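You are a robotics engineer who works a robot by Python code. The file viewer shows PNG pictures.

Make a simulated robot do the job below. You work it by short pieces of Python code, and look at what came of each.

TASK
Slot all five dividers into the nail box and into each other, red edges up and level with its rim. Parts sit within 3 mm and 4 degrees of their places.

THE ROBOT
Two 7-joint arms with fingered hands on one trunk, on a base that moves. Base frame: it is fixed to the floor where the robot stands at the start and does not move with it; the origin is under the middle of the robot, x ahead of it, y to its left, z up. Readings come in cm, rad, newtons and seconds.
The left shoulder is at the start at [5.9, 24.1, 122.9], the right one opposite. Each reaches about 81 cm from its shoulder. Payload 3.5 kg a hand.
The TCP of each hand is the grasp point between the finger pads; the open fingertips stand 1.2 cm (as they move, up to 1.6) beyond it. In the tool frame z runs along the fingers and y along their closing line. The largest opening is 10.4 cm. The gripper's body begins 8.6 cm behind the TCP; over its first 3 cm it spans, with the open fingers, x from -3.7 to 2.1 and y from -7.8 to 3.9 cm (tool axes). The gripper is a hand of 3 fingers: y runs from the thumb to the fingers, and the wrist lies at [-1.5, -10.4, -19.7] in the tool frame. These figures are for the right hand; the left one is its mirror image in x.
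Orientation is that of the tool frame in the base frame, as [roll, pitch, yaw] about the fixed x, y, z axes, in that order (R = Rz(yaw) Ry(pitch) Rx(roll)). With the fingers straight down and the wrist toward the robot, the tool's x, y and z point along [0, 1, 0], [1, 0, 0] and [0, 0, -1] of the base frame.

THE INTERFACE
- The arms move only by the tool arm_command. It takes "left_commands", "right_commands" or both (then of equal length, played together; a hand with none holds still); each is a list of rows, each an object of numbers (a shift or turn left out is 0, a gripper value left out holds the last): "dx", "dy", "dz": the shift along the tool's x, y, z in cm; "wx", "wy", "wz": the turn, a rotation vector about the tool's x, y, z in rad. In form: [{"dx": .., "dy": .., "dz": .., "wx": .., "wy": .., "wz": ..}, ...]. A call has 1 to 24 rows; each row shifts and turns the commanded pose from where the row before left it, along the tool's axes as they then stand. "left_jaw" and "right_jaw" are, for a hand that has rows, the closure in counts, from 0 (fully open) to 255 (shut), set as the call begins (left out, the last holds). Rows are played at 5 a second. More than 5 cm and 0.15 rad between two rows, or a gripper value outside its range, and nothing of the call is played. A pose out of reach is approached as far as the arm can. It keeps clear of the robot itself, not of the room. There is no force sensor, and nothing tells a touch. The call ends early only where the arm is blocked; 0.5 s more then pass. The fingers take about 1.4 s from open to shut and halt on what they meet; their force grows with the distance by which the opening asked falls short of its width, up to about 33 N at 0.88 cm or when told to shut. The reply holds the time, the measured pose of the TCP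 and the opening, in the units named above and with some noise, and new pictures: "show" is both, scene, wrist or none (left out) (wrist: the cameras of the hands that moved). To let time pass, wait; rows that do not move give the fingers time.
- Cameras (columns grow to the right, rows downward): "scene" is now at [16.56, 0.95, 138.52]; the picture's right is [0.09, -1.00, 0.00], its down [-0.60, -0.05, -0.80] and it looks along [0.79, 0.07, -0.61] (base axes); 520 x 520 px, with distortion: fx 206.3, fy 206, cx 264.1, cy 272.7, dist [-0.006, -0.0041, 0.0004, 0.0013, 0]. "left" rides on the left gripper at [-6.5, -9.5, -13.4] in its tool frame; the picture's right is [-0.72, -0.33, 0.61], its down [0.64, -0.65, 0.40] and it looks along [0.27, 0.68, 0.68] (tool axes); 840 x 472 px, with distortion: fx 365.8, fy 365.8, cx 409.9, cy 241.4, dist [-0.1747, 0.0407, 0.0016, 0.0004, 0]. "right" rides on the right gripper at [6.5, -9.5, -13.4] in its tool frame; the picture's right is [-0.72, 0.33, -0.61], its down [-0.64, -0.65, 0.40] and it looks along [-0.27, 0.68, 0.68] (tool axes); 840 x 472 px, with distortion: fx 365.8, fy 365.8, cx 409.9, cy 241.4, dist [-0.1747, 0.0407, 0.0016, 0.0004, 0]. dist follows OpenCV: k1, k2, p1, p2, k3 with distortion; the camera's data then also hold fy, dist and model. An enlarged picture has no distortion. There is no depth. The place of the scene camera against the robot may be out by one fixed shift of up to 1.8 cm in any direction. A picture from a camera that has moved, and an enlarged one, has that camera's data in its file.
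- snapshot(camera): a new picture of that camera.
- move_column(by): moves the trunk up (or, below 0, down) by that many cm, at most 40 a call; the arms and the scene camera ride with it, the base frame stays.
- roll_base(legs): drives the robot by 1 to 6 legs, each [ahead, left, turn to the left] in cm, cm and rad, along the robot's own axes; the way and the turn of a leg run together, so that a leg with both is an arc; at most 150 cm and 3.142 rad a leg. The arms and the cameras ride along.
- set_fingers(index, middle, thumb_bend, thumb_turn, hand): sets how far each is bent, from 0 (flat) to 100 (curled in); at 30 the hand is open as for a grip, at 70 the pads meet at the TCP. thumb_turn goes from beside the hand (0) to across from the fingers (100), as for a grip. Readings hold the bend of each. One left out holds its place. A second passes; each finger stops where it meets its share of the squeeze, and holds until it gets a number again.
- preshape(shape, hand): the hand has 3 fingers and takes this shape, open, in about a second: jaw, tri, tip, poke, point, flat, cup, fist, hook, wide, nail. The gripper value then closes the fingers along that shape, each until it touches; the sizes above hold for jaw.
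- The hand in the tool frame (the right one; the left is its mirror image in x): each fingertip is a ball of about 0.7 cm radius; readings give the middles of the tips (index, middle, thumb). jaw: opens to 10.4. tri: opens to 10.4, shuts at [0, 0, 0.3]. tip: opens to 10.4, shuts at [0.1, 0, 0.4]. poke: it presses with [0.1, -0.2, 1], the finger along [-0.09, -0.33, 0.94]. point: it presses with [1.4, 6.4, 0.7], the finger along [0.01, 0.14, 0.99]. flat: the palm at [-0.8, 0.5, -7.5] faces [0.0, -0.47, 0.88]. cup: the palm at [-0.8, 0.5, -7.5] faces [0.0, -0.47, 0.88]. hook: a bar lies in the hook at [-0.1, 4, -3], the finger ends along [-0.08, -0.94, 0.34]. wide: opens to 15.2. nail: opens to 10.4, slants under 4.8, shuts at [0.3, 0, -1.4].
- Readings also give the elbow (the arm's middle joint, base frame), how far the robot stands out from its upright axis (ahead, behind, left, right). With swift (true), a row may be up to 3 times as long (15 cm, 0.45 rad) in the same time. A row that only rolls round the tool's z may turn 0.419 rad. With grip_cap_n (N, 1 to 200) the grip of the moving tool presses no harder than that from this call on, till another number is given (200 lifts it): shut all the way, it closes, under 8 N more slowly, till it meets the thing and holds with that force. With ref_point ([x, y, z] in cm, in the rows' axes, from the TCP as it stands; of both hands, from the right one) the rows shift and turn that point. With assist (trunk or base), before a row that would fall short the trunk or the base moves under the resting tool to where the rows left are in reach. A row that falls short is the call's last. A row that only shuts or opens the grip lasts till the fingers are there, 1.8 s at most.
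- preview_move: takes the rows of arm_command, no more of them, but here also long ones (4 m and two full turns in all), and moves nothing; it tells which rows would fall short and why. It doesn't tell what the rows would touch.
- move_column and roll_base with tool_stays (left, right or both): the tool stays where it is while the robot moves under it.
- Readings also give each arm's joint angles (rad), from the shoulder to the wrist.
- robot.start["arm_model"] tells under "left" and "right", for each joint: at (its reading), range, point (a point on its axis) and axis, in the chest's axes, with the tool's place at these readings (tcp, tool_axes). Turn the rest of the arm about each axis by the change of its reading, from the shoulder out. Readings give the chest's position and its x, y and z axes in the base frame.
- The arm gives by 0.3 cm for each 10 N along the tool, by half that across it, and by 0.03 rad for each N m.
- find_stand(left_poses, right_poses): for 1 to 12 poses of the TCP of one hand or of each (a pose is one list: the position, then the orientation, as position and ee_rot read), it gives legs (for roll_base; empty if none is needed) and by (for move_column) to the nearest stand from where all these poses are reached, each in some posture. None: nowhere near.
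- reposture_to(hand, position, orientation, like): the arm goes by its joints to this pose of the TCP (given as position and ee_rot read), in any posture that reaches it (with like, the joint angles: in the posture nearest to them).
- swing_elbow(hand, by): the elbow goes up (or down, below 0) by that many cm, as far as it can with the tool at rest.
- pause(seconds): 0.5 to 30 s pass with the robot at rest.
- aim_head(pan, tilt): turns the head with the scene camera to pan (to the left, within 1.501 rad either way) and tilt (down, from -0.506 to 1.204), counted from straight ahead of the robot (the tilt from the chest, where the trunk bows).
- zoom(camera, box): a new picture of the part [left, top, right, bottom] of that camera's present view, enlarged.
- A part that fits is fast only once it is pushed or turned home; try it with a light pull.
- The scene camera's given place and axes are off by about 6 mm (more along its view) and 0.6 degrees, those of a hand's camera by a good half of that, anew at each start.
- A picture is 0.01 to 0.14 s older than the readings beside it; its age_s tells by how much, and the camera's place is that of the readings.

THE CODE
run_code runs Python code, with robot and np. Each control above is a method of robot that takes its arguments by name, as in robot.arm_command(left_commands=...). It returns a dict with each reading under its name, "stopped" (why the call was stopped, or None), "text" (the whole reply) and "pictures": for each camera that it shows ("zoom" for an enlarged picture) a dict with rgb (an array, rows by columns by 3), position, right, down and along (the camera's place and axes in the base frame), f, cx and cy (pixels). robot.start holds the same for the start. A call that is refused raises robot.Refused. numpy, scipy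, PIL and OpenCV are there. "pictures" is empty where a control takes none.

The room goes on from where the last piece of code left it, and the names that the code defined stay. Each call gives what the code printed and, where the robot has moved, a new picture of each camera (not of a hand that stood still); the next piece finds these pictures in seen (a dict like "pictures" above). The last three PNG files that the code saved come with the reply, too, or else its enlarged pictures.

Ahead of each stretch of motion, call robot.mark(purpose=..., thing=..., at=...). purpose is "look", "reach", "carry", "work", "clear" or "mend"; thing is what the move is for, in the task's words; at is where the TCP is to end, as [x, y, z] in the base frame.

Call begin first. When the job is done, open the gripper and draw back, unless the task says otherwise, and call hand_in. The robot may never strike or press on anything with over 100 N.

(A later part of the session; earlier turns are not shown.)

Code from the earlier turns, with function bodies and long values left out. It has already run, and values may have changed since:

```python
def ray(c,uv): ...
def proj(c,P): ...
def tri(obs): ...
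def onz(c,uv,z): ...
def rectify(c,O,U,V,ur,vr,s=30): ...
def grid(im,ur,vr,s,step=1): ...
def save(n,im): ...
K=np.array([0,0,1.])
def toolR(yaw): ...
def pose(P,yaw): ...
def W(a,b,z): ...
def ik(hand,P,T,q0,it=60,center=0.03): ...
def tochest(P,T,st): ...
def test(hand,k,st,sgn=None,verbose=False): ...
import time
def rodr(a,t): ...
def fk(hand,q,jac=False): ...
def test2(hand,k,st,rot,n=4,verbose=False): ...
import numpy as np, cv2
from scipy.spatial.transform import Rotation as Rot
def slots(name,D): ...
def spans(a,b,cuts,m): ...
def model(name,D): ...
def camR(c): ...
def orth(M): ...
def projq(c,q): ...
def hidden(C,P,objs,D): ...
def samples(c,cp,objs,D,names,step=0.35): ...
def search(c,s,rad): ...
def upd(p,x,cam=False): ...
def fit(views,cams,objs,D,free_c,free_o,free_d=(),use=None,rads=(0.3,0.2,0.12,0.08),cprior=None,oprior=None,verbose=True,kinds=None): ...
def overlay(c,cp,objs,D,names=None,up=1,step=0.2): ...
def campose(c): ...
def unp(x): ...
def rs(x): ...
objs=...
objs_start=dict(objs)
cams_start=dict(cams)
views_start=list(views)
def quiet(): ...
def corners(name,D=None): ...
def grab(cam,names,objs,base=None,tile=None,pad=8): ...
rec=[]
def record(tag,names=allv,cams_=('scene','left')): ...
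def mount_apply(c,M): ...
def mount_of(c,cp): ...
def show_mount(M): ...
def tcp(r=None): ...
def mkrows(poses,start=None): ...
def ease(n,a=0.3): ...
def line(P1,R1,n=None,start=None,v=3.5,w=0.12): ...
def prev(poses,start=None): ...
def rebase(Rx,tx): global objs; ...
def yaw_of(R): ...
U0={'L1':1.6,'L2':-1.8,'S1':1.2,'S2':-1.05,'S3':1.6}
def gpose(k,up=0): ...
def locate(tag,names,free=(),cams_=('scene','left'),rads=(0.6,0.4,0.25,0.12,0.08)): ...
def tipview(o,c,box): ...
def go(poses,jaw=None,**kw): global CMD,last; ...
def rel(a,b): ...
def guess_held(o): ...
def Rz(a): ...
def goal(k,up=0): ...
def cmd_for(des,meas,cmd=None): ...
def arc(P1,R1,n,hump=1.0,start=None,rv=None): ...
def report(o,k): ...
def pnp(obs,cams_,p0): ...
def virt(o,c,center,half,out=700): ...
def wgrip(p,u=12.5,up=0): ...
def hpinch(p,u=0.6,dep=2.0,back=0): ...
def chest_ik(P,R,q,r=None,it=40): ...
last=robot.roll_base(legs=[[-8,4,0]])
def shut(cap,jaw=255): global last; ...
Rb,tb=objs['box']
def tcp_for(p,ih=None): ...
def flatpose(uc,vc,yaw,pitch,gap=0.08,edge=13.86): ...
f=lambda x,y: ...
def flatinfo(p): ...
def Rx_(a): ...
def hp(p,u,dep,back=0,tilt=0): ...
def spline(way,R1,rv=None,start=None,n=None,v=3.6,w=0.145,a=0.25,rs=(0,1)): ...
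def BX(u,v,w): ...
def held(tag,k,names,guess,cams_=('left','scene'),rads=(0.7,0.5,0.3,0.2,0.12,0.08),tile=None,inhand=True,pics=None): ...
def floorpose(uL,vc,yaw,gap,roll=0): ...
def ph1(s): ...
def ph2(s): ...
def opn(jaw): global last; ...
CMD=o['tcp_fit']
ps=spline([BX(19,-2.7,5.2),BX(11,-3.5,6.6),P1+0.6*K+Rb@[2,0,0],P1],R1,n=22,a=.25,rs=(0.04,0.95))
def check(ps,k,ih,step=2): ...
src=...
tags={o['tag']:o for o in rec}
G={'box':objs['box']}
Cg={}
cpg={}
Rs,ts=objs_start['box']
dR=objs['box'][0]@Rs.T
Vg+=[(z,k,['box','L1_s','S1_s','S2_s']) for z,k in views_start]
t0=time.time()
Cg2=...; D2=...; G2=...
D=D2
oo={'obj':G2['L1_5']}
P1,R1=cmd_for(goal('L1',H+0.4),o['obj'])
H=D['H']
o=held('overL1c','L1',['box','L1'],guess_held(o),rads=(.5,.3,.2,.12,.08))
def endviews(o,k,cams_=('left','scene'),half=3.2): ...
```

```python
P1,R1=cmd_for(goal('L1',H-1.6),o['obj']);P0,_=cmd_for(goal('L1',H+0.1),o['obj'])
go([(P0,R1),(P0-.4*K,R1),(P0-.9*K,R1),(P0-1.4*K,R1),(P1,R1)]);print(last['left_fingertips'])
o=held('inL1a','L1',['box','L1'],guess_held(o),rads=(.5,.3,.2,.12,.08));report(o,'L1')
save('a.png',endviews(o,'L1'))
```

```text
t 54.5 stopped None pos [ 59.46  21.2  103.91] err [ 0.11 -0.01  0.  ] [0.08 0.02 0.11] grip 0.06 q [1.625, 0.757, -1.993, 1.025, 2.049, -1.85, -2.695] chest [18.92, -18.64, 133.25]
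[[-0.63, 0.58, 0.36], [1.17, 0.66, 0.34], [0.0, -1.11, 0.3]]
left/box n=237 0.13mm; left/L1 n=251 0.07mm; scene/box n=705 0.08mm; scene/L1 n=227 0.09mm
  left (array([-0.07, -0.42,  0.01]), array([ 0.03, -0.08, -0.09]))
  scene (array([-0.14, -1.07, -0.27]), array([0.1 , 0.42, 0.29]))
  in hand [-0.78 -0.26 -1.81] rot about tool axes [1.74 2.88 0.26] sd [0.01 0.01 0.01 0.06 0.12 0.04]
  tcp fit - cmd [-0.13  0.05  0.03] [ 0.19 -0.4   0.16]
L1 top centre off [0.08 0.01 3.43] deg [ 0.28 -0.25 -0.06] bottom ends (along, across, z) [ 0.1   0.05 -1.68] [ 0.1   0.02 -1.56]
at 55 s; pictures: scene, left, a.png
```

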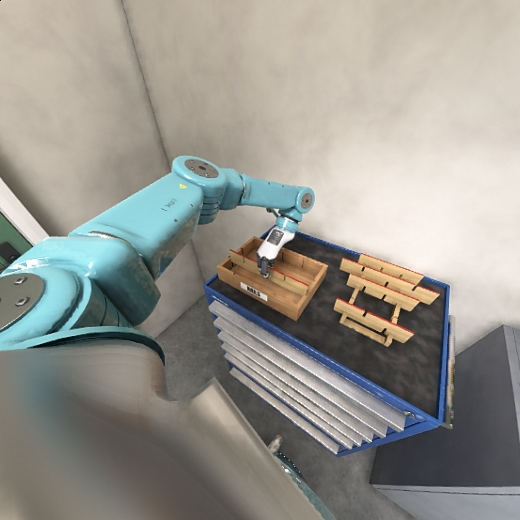

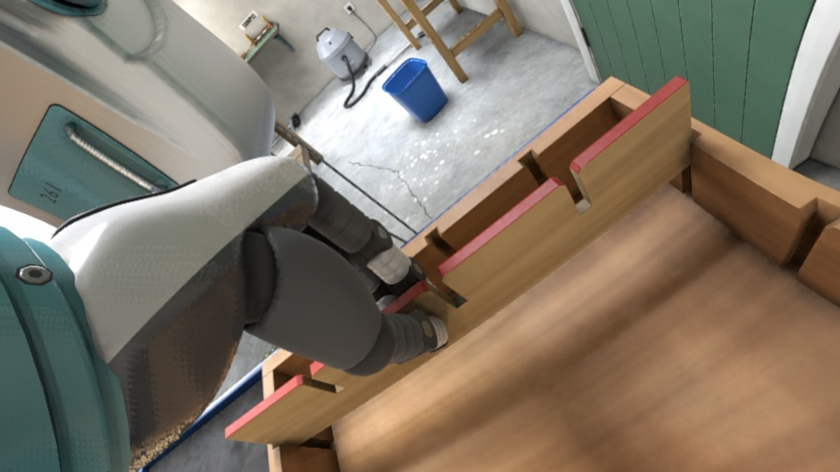

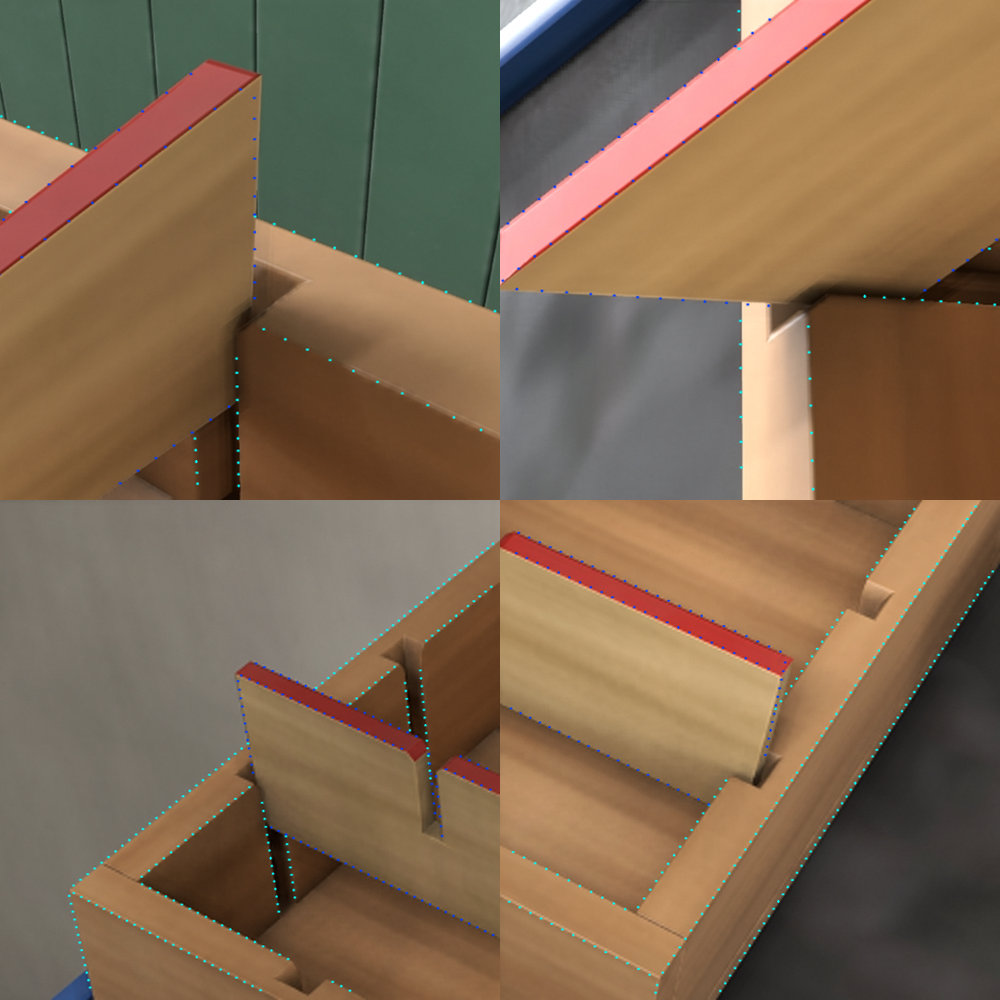

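```python
P1,R1=cmd_for(goal('L1',-0.08),o['obj'])
go(line(P1,R1,n=6,start=CMD));print(last['left_fingertips'])
o=held('inL1b','L1',['box','L1'],guess_held(o),rads=(.5,.3,.2,.12,.08));report(o,'L1')
save('a.png',endviews(o,'L1'))
```

```text
t 56.1 stopped None pos [ 59.31  21.16 100.43] err [-0.01 -0.14  0.03] [ 0.33 -0.15 -0.29] grip 0.07 q [1.541, 0.719, -1.984, 0.953, 2.021, -1.808, -2.738] chest [18.87, -18.66, 133.26]
[[-0.63, 0.58, 0.36], [1.02, 0.62, 0.44], [0.0, -1.11, 0.3]]
left/box n=268 0.10mm; left/L1 n=253 0.07mm; scene/box n=714 0.07mm; scene/L1 n=204 0.10mm
  left (array([ 0.15, -0.26, -0.15]), array([-0.09,  0.47,  0.34]))
  scene (array([-0.13, -1.01, -0.23]), array([0.05, 0.42, 0.3 ]))
  in hand [-0.77 -0.21 -1.8 ] rot about tool axes [ 1.75  2.68 -0.1 ] sd [0.01 0.01 0.01 0.06 0.14 0.05]
  tcp fit - cmd [-0.06  0.08  0.13] [ 0.08 -0.09 -0.  ]
L1 top centre off [-0.01  0.03  0.  ] deg [-0.31  0.16  0.19] bottom ends (along, across, z) [-0.02 -0.04 -5.  ] [-0.02  0.05 -5.08]
at 56 s; pictures: scene, left, a.png
```

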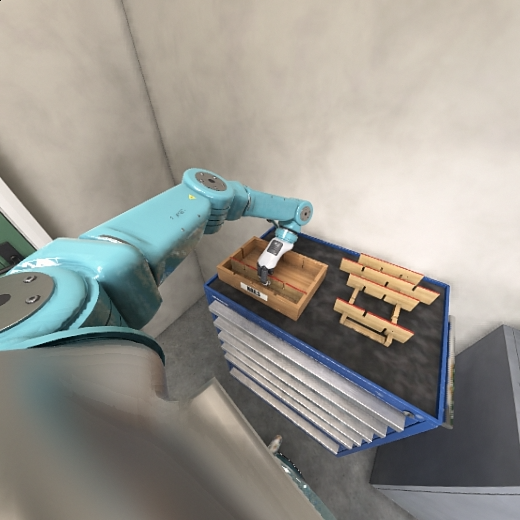

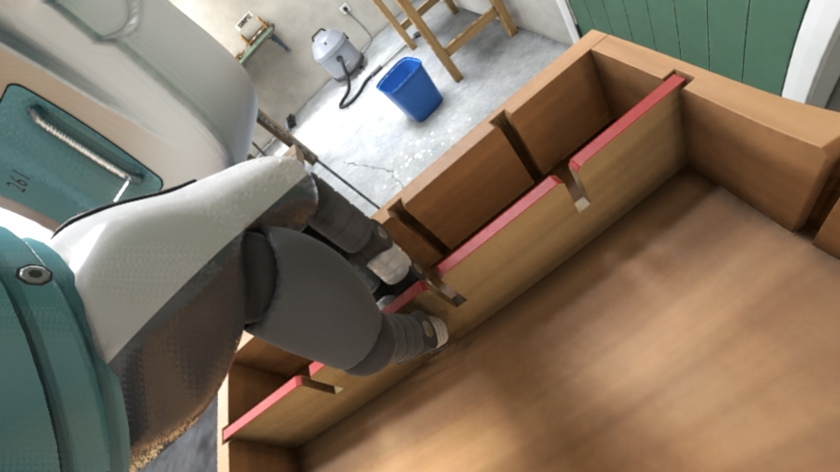

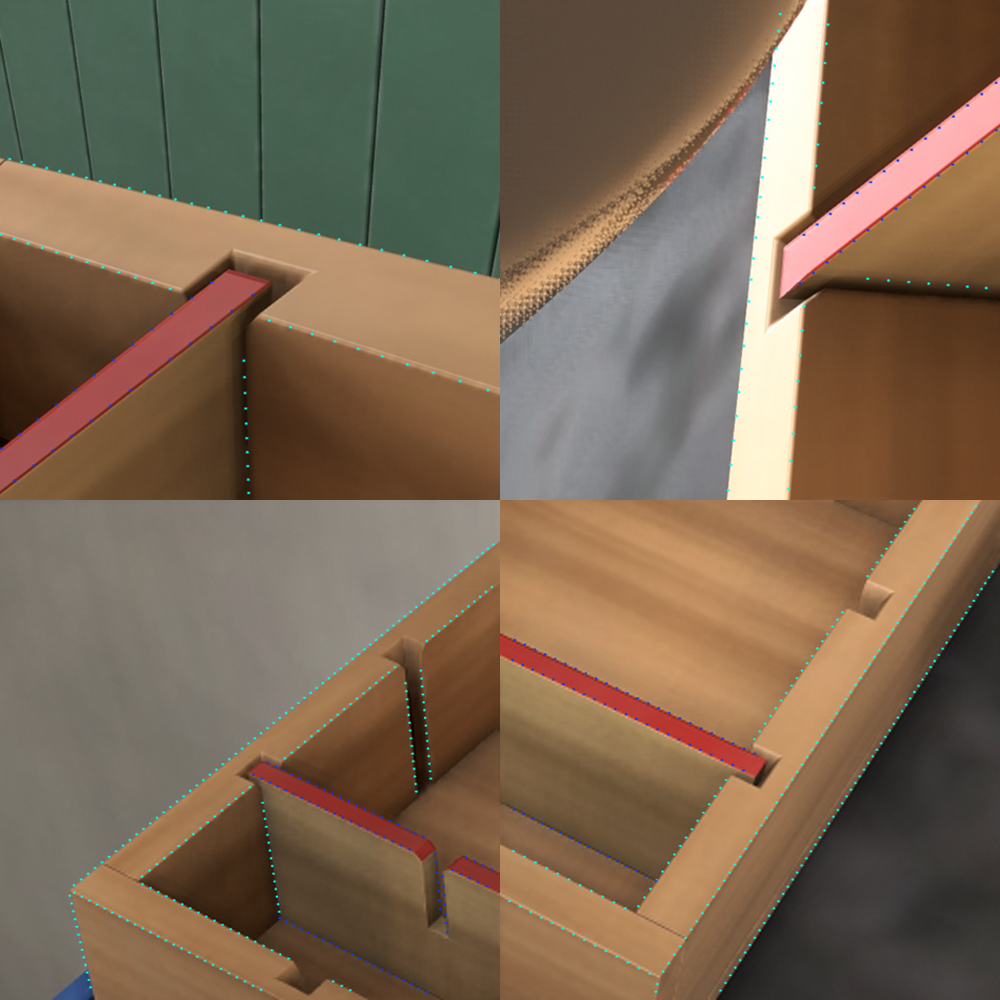

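```python
objs['L1']=goal('L1');CMD=o['tcp_fit']
def release(name,up=5.0,jaw=172):
    P,R=CMD;robot.mark(purpose='clear',thing=name,at=[float(x) for x in P+up*K])
    go([(P,R)]+[(P+s*up*K,R) for s in(.12,.4,.75,1)],jaw=jaw)
release('long divider with three slots up')
DEP=1.9
def gpose(k,up=0):
    R,t_=objs[k];T=toolR(yaw_of(R));return t_+R@[U0[k],0,-DEP]+up*K+0.15*T[:,1],T
U0['S1']=0.9
Pg,Rg=gpose('S1',4.6);rv=Rot.from_matrix(Rg@CMD[1].T).as_rotvec()
if rv[2]<0: rv=rv*(1-2*np.pi/np.linalg.norm(rv))
ps=spline([CMD[0]+Rb@[4,0.3,2.0],BX(17,-1.5,6),Pg+Rb@[-4,0,1.8],Pg],Rg,rv,n=24,a=0.115)
q=last['left_joint angles']
for P,R in ps[::4]+[ps[-1]]:
    q,e_,m,pt=chest_ik(P,R,q);print(Rb.T@(P-tb),q,round(e_,2),round(m,2))
print(np.degrees(rv));prev(ps,CMD)
```

```text
t 58.8 stopped None pos [ 59.4   21.2  105.22] err [ 0.14 -0.18 -0.31] [ 0.16  0.1  -0.4 ] grip 3.21 q [1.66, 0.768, -2.0, 1.049, 2.053, -1.878, -2.683] chest [18.91, -18.64, 133.23]
[ 0.92 -4.55  3.33] [ 1.68  0.78 -2.01  1.06  2.08 -1.87 -2.65] 0.0 0.13
[ 5.84 -4.09  5.33] [ 1.61  0.83 -1.78  1.09  2.2  -1.78 -2.12] 0.0 0.22
[11.97 -2.58  5.86] [ 1.28  0.88 -1.19  1.27  1.98 -1.58 -1.42] 0.0 0.43
[18.2  -1.35  5.98] [ 1.06  0.87 -0.91  1.57  1.64 -1.29 -0.67] 0.0 0.72
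[24.51 -0.84  5.23] [ 1.08  0.81 -1.04  1.81  1.1  -1.15  0.28] 0.0 0.7
[30.57 -0.65  3.7 ] [ 1.24  0.58 -1.33  1.81  0.68 -1.41  1.17] 0.0 0.6
[32.89 -0.67  2.5 ] [ 1.36  0.44 -1.51  1.71  0.68 -1.5   1.51] 0.0 0.51
[  3.99  -3.73 179.78]
every row is in reach
left fingertips at the last pose, as now bent (base frame): [[72.6, -9.5, 104.1], [72.2, -7.9, 104.1], [67.6, -10.0, 104.2]]
at 59 s; pictures: scene, left
```

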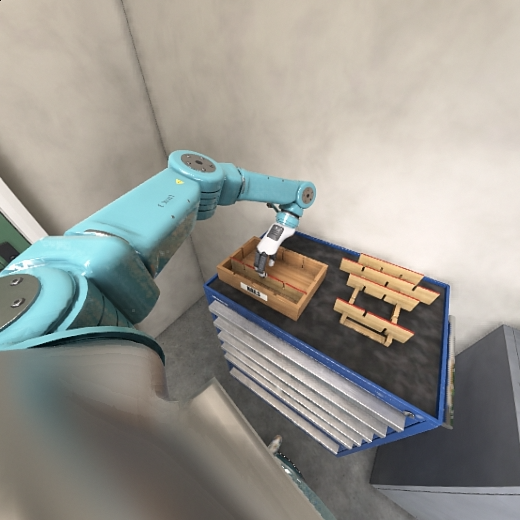

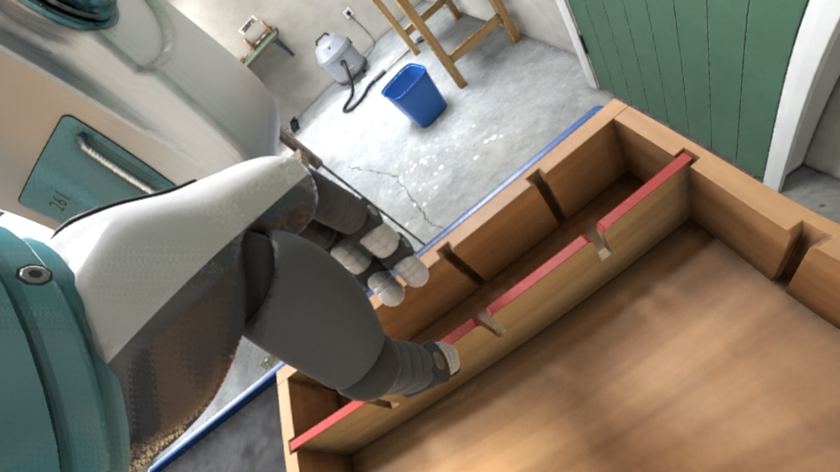

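```python
robot.mark(purpose='reach',thing='short divider with one slot up and one down',at=[float(x) for x in gpose('S1')[0]])
go(ps)
o=held('preS1','S1',['box','S1','S2','L2','S3'],objs['S1'],rads=(.5,.3,.2,.12,.08),inhand=False)
print(rel(o['obj'],objs['S1']),rel(o['obj'],objs['box']))
save('a.png',overlay(o['left'][0],o['left_p'],o['oo'],D,up=1.8))
```

```text
t 64.0 stopped None pos [ 69.93  -9.47 104.55] err [ 0.02 -0.19 -0.29] [0.03 0.39 0.06] grip 3.21 q [1.712, 0.368, -1.986, 1.693, 0.932, -1.229, 1.765] chest [18.88, -18.64, 133.27]
left/S2 n=108 0.09mm; left/L2 n=153 0.09mm; left/S3 n=163 0.19mm; left/box n=197 0.11mm; left/S1 n=173 0.04mm; scene/box n=777 0.06mm; scene/S1 n=173 0.05mm; scene/S2 n=95 0.10mm; scene/L2 n=50 0.18mm
  left (array([ 0.07, -0.13, -0.1 ]), array([-0.27,  0.3 ,  0.09]))
  scene (array([-0.14, -0.99, -0.26]), array([0.02, 0.42, 0.32]))
  in hand [ 1.13 -0.15  2.52] rot about tool axes [-0.63 -0.28  0.15] sd [0.03 0.02 0.04 0.18 0.13 0.11]
  tcp fit - cmd [ 0.07 -0.25 -0.19] [0.13 0.41 0.15]
(array([ 0.02,  0.01, -0.  ]), array([-0.15, -0.09, -0.01])) (array([32.01, -0.83, -0.21]), array([ 0.17, -0.09, -0.06]))
at 64 s; pictures: scene, left, a.png
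```

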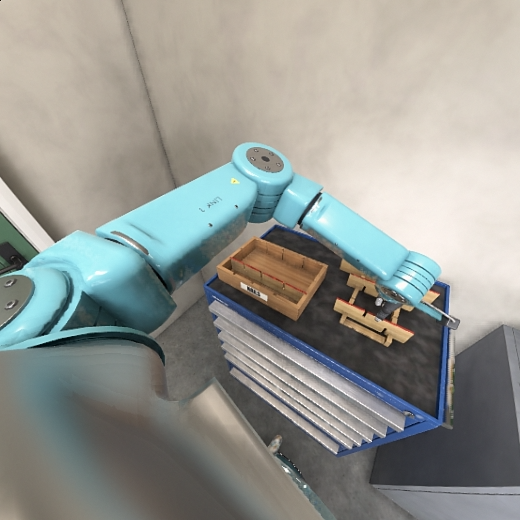

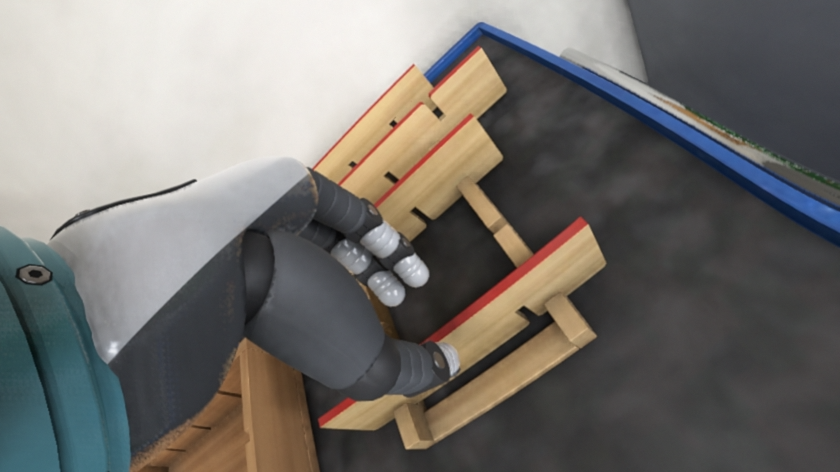

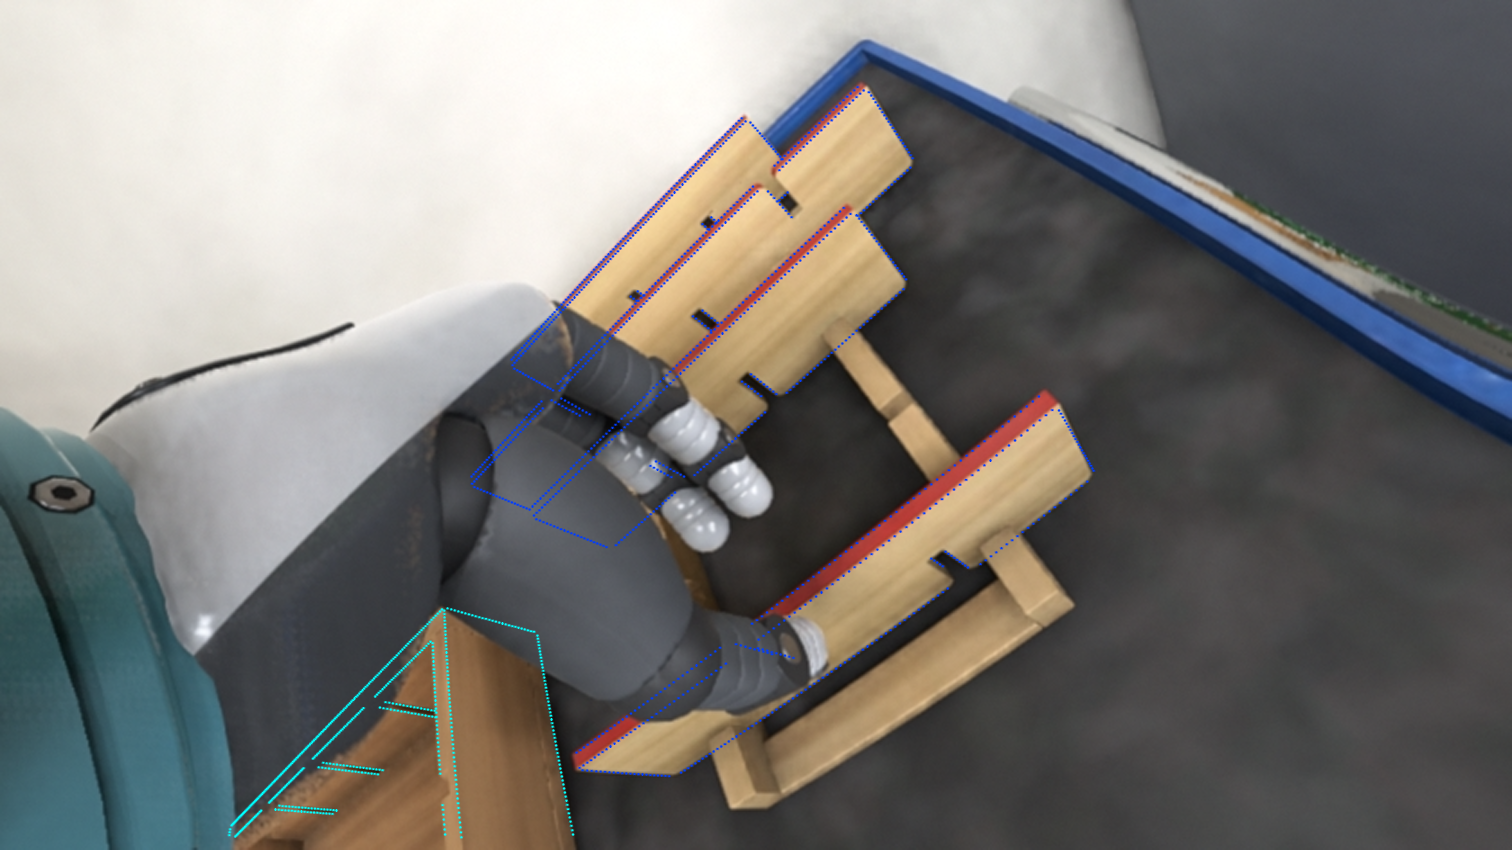

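```python
U0['S1']=0.8
def pick(k,name,o,names):
    global CMD
    objs[k]=o['obj'];CMD=o['tcp_fit'];Pg,Rg=gpose(k)
    go(line(Pg,Rg,n=4,start=CMD));shut(7)
    o=held('grip'+k,k,names,objs[k],rads=(.5,.3,.2,.12,.08),inhand=False,cams_=('left',));print(' moved',rel(o['obj'],objs[k]))
    assert abs(o['inhand'][1][2]+DEP)<.4 and last['left_fingertips'][0][0]<-.35
    robot.mark(purpose='carry',thing=name,at=[float(x) for x in cmd_for(goal(k),o['obj'])[0]])
    P,R=CMD;go([(P+s*K,R) for s in(.3,1.0,2.2,3.8,5.3,6.3,6.6)]);print(last['left_fingertips'])
    return held('lift'+k,k,names,guess_held(o),rads=(.9,.6,.4,.2,.12,.08))
o=pick('S1','short divider with one slot up and one down',o,['box','S1','S2','L2','S3'])
save('a.png',overlay(o['left'][0],o['left_p'],o['oo'],D,up=1.8))
```

```text
t 65.2 stopped None pos [ 69.91  -9.04 100.08] err [ 0.02  0.16 -0.16] [ 0.03 -0.15  0.01] grip 3.21 q [1.632, 0.349, -2.039, 1.649, 0.833, -1.175, 1.822] chest [18.91, -18.64, 133.25]
t 66.7 grip 0.13 [[-0.58, 0.49, 0.41], [1.17, 0.61, 0.39], [-0.03, -1.08, 0.29]] [70.0, 70.0, 67.0, 100.0]
left/S2 n=147 0.08mm; left/L2 n=173 0.09mm; left/S3 n=182 0.25mm; left/box n=94 0.07mm; left/S1 n=198 0.04mm
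  left (array([ 0.06, -0.11, -0.14]), array([-0.29,  0.21,  0.03]))
  in hand [ 0.8  -0.42 -1.94] rot about tool axes [ 0.02 -0.12  0.12] sd [0.04 0.03 0.04 0.21 0.18 0.18]
  tcp fit - cmd [ 0.14  0.04 -0.01] [ 0.19 -0.26 -0.01]
 moved (array([-0.01, -0.13,  0.03]), array([ 0.03,  0.08, -0.13]))
t 68.5 stopped None pos [ 69.97  -9.1  106.77] err [ 0.08  0.1  -0.07] [ 0.03 -0.15  0.01] grip 0.0 q [1.759, 0.391, -1.97, 1.731, 0.96, -1.251, 1.751] chest [18.91, -18.64, 133.23]
[[-0.49, 0.5, 0.5], [1.08, 0.5, 0.46], [0.02, -1.19, 0.27]]
left/S2 n=114 0.11mm; left/L2 n=157 0.09mm; left/S3 n=159 0.18mm; left/box n=278 0.15mm; left/S1 n=206 0.04mm; scene/box n=765 0.06mm; scene/S1 n=171 0.04mm; scene/S2 n=97 0.09mm; scene/L2 n=108 0.07mm; scene/S3 n=6 0.42mm
  left (array([-0.08, -0.05, -0.22]), array([-0.18,  0.13,  0.12]))
  scene (array([-0.13, -0.93, -0.24]), array([-0.03,  0.41,  0.33]))
  in hand [ 0.89 -0.32 -1.89] rot about tool axes [ 2.68 -1.5   0.26] sd [0.03 0.01 0.03 0.13 0.14 0.11]
  tcp fit - cmd [0.05 0.01 0.08] [ 0.12 -0.17  0.04]
at 69 s; pictures: scene, left, a.png
```

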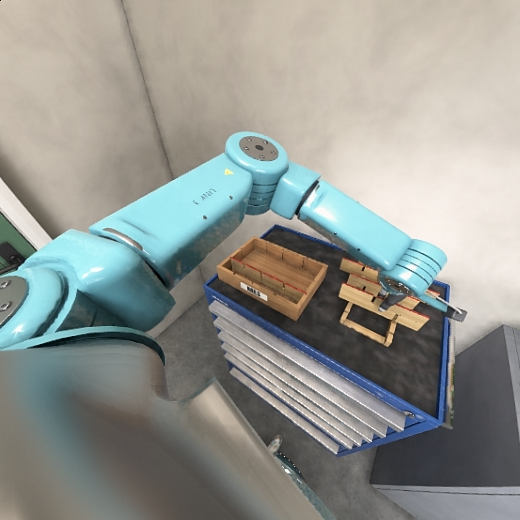

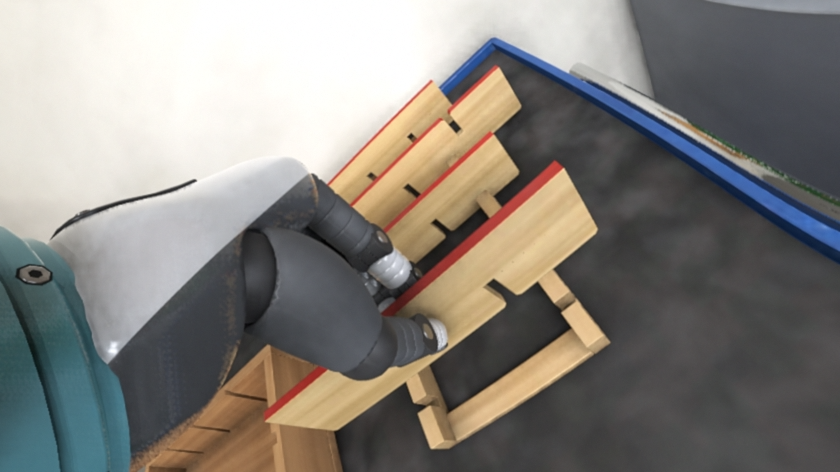

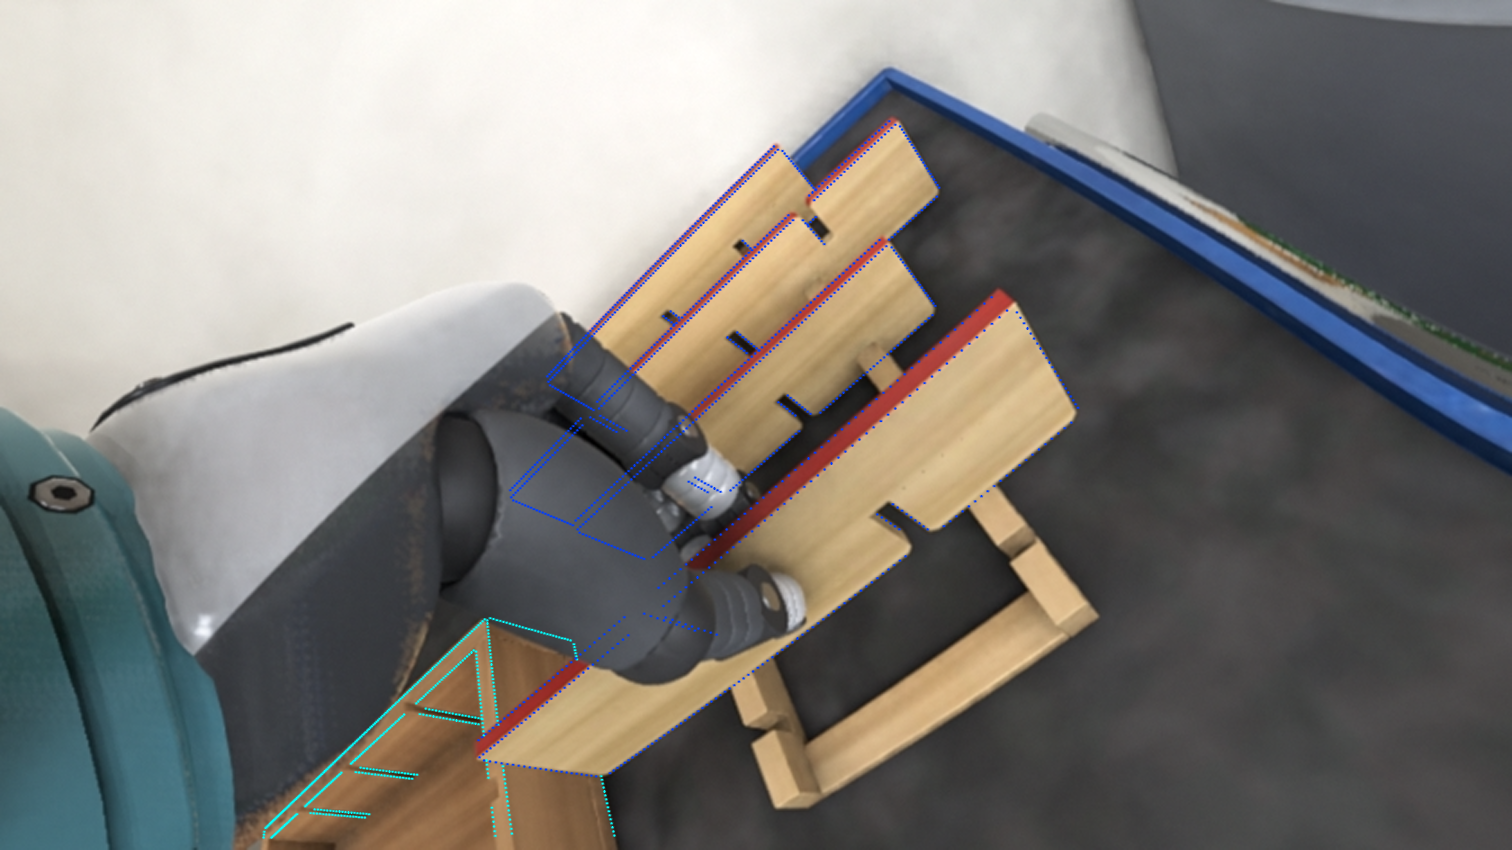

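```python
CMD=o['tcp_fit'];IH=o['inhand']
P1,R1=tcp_for(goal('S1',H+0.7))
ps=arc(P1,R1,18,hump=1.0);check(ps,'S1',IH,4);prev(ps+[tcp_for(goal('S1',-.1))],CMD)
go(ps);print(last['left_fingertips'])
o=held('overS1','S1',['box','L1','S1'],guess_held(o),rads=(.9,.6,.4,.2,.12,.08));report(o,'S1')
save('a.png',overlay(o['left'][0],o['left_p'],o['oo'],D,up=1.8));save('b.png',overlay(o['scene'][1][0],o['scene_p'],o['oo'],D,up=2))
```

```text
[32.57 -0.61  4.64] hand low [35.02  3.75  9.65] plate low 1.23 [ 1.44  0.46 -1.55  1.74  0.75 -1.5   1.52] 0.0 0.51
[26.66 -0.65  5.09] hand low [25.2   4.3  10.15] plate low 1.67 [ 1.24  0.72 -1.3   1.91  0.73 -1.36  1.1 ] 0.0 0.6
[16.02 -0.72  5.21] hand low [20.73  0.58 10.33] plate low 1.83 [ 1.01  1.08 -1.01  1.9   1.19 -1.    0.19] 0.0 0.61
[ 5.38 -0.79  4.64] hand low [10.1  -1.97  9.78] plate low 1.39 [ 0.73  1.12 -0.58  1.56  1.72 -1.24 -0.88] 0.0 0.77
[-0.53 -0.83  3.93] hand low [ 3.67 -3.3   9.06] plate low 0.77 [ 0.84  1.1  -0.64  1.26  1.87 -1.48 -1.36] 0.0 0.52
[-0.78 -0.84  3.85] hand low [ 3.4  -3.35  8.99] plate low 0.7 [ 0.85  1.1  -0.65  1.25  1.88 -1.49 -1.38] 0.0 0.52
every row is in reach
left fingertips at the last pose, as now bent (base frame): [[62.4, 23.0, 99.5], [64.0, 23.4, 99.7], [62.5, 24.8, 99.7]]
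t 72.5 stopped None pos [ 62.8   23.76 105.87] err [ 0.21  0.18 -0.34] [-0.08  0.07 -0.19] grip 0.0 q [1.583, 1.203, -1.808, 1.227, 2.375, -1.206, -1.581] chest [18.92, -18.64, 133.27]
[[-0.49, 0.5, 0.5], [1.08, 0.5, 0.46], [0.02, -1.19, 0.27]]
left/box n=327 0.08mm; left/L1 n=212 0.08mm; left/S1 n=173 0.09mm; scene/box n=714 0.07mm; scene/L1 n=216 0.22mm; scene/S1 n=121 0.11mm
  left (array([ 0.05, -0.23, -0.24]), array([-0.12,  0.06, -0.06]))
  scene (array([-0.16, -0.97, -0.24]), array([0.02, 0.39, 0.31]))
  in hand [ 0.9  -0.3  -1.85] rot about tool axes [ 3.37 -1.63  0.1 ] sd [0.01 0.01 0.02 0.12 0.09 0.06]
  tcp fit - cmd [-0.05  0.1  -0.15] [ 0.09  0.08 -0.15]
S1 top centre off [ 0.02 -0.08  5.56] deg [-0.8  -0.19  0.02] bottom ends (along, across, z) [ 0.03 -0.15  0.48] [ 0.03 -0.15  0.54]
at 72 s; pictures: scene, left, a.png, b.png
```

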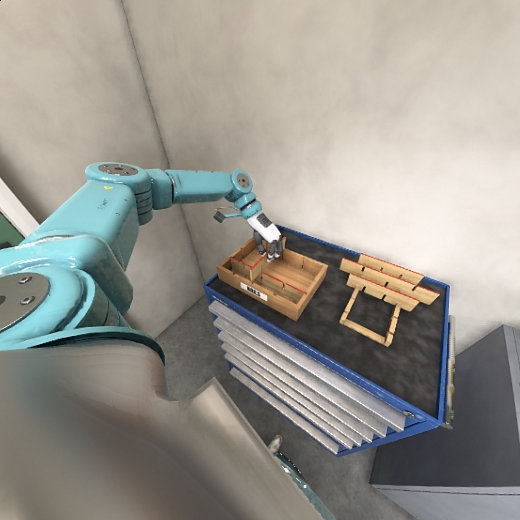

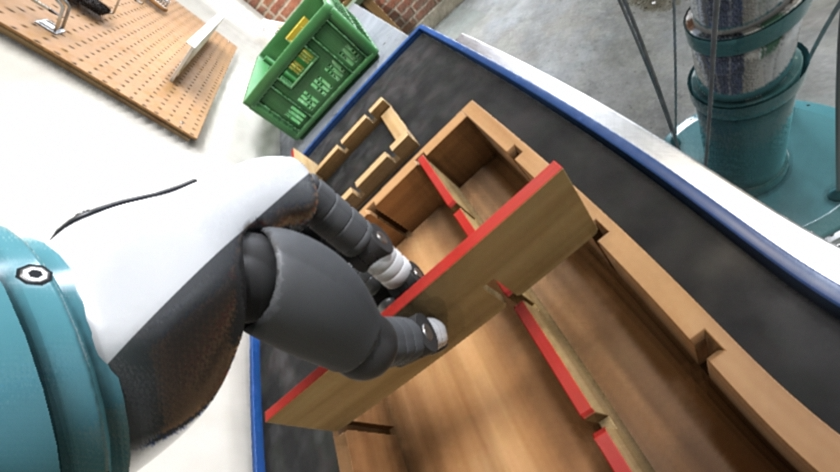

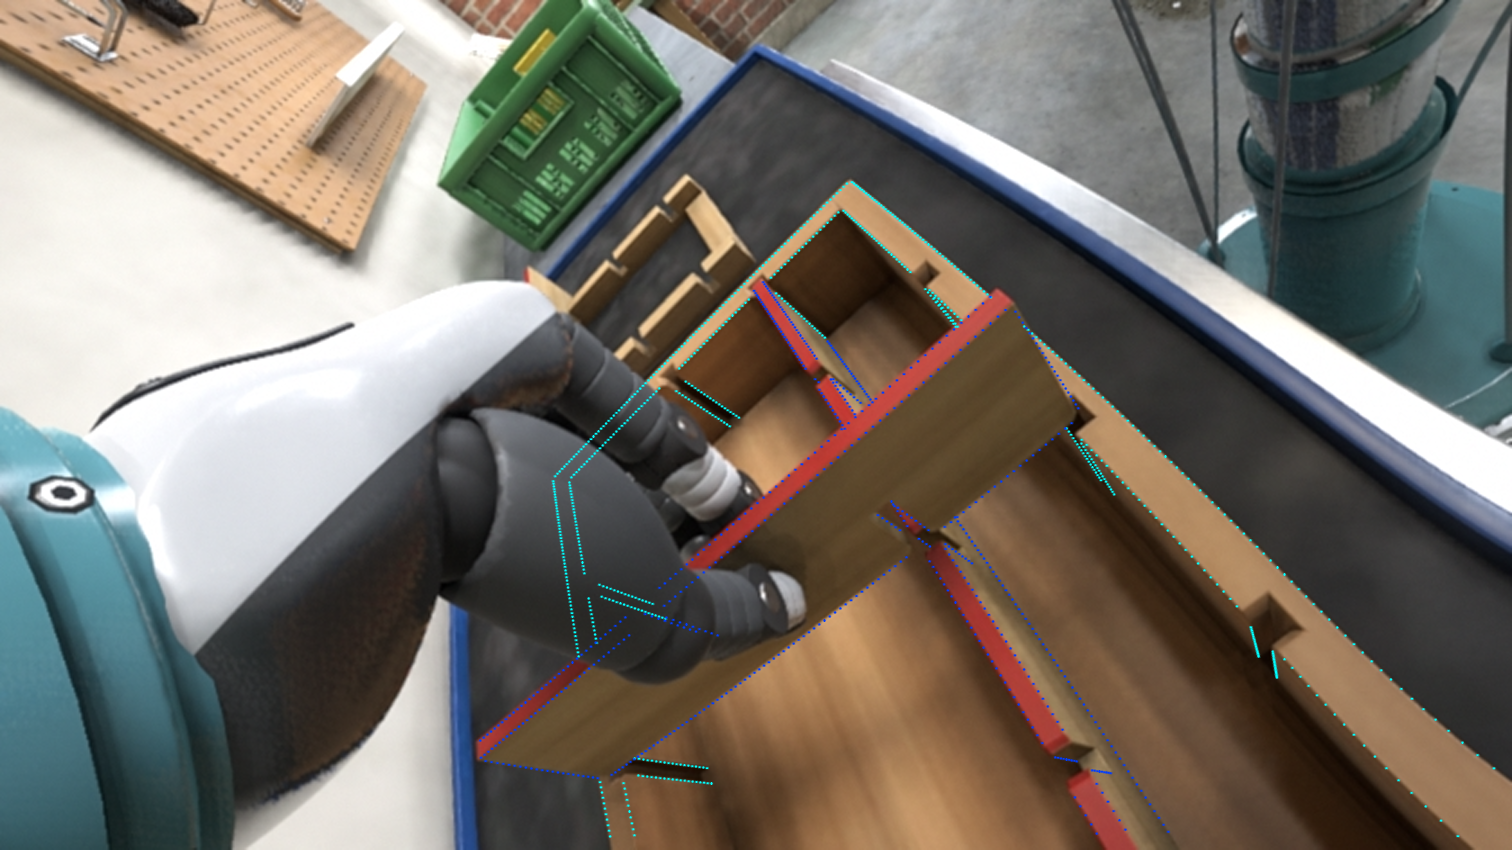

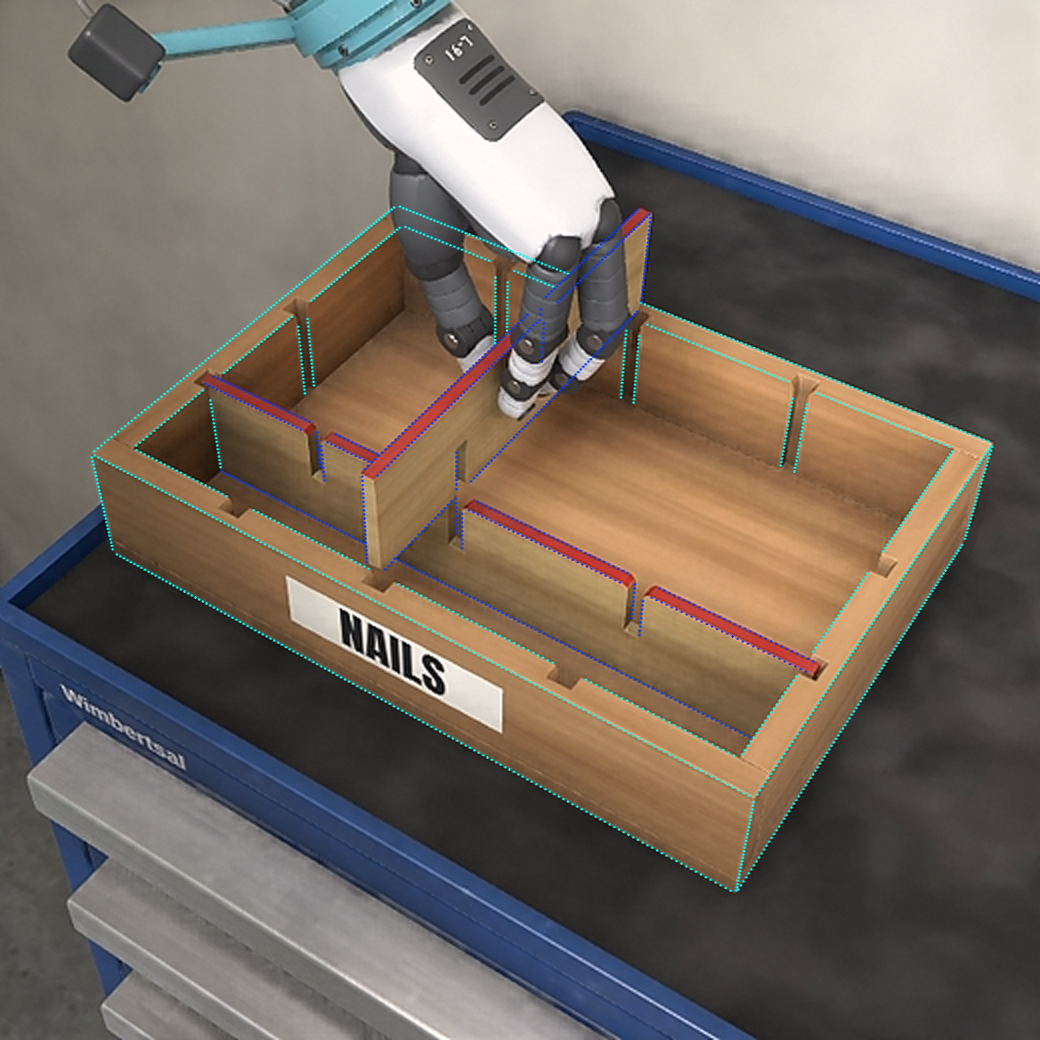

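```python
def enter(k,o,names,to=H-3.1):
    P0,R1=cmd_for(goal(k,H+0.25),o['obj']);d=H+0.25-to
    go([(P0,R1)]+[(P0-s*d*K,R1) for s in ease(7,.25)]);print(last['left_fingertips'])
    o=held('in'+k,k,names,guess_held(o),rads=(.5,.3,.2,.12,.08));report(o,k);return o
o=enter('S1',o,['box','L1','S1'])
save('a.png',overlay(o['left'][0],o['left_p'],o['oo'],D,up=1.8));save('b.png',overlay(o['scene'][1][0],o['scene_p'],o['oo'],D,up=2))
```

```text
t 74.3 stopped None pos [ 62.75  23.52 102.22] err [ 0.11  0.03 -0.38] [ 0.07 -0.12 -0.13] grip 0.0 q [1.478, 1.173, -1.792, 1.182, 2.416, -1.148, -1.667] chest [18.91, -18.64, 133.27]
[[-0.46, 0.33, 0.36], [1.08, 0.5, 0.46], [0.02, -1.19, 0.27]]
left/box n=377 0.09mm; left/L1 n=235 0.08mm; left/S1 n=172 0.13mm; scene/box n=679 0.07mm; scene/L1 n=220 0.23mm; scene/S1 n=92 0.14mm
  left (array([-0.11, -0.12, -0.22]), array([-0.04,  0.06, -0.02]))
  scene (array([-0.18, -0.96, -0.25]), array([0.01, 0.39, 0.31]))
  in hand [ 0.91 -0.32 -1.84] rot about tool axes [ 3.38 -1.63  0.06] sd [0.02 0.01 0.01 0.12 0.1  0.07]
  tcp fit - cmd [-0.05  0.06 -0.15] [ 0.29 -0.17 -0.16]
S1 top centre off [0.01 0.02 1.95] deg [-0.14  0.28  0.02] bottom ends (along, across, z) [-0.01  0.01 -3.05] [-0.01  0.02 -3.15]
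at 74 s; pictures: scene, left, a.png, b.png
```

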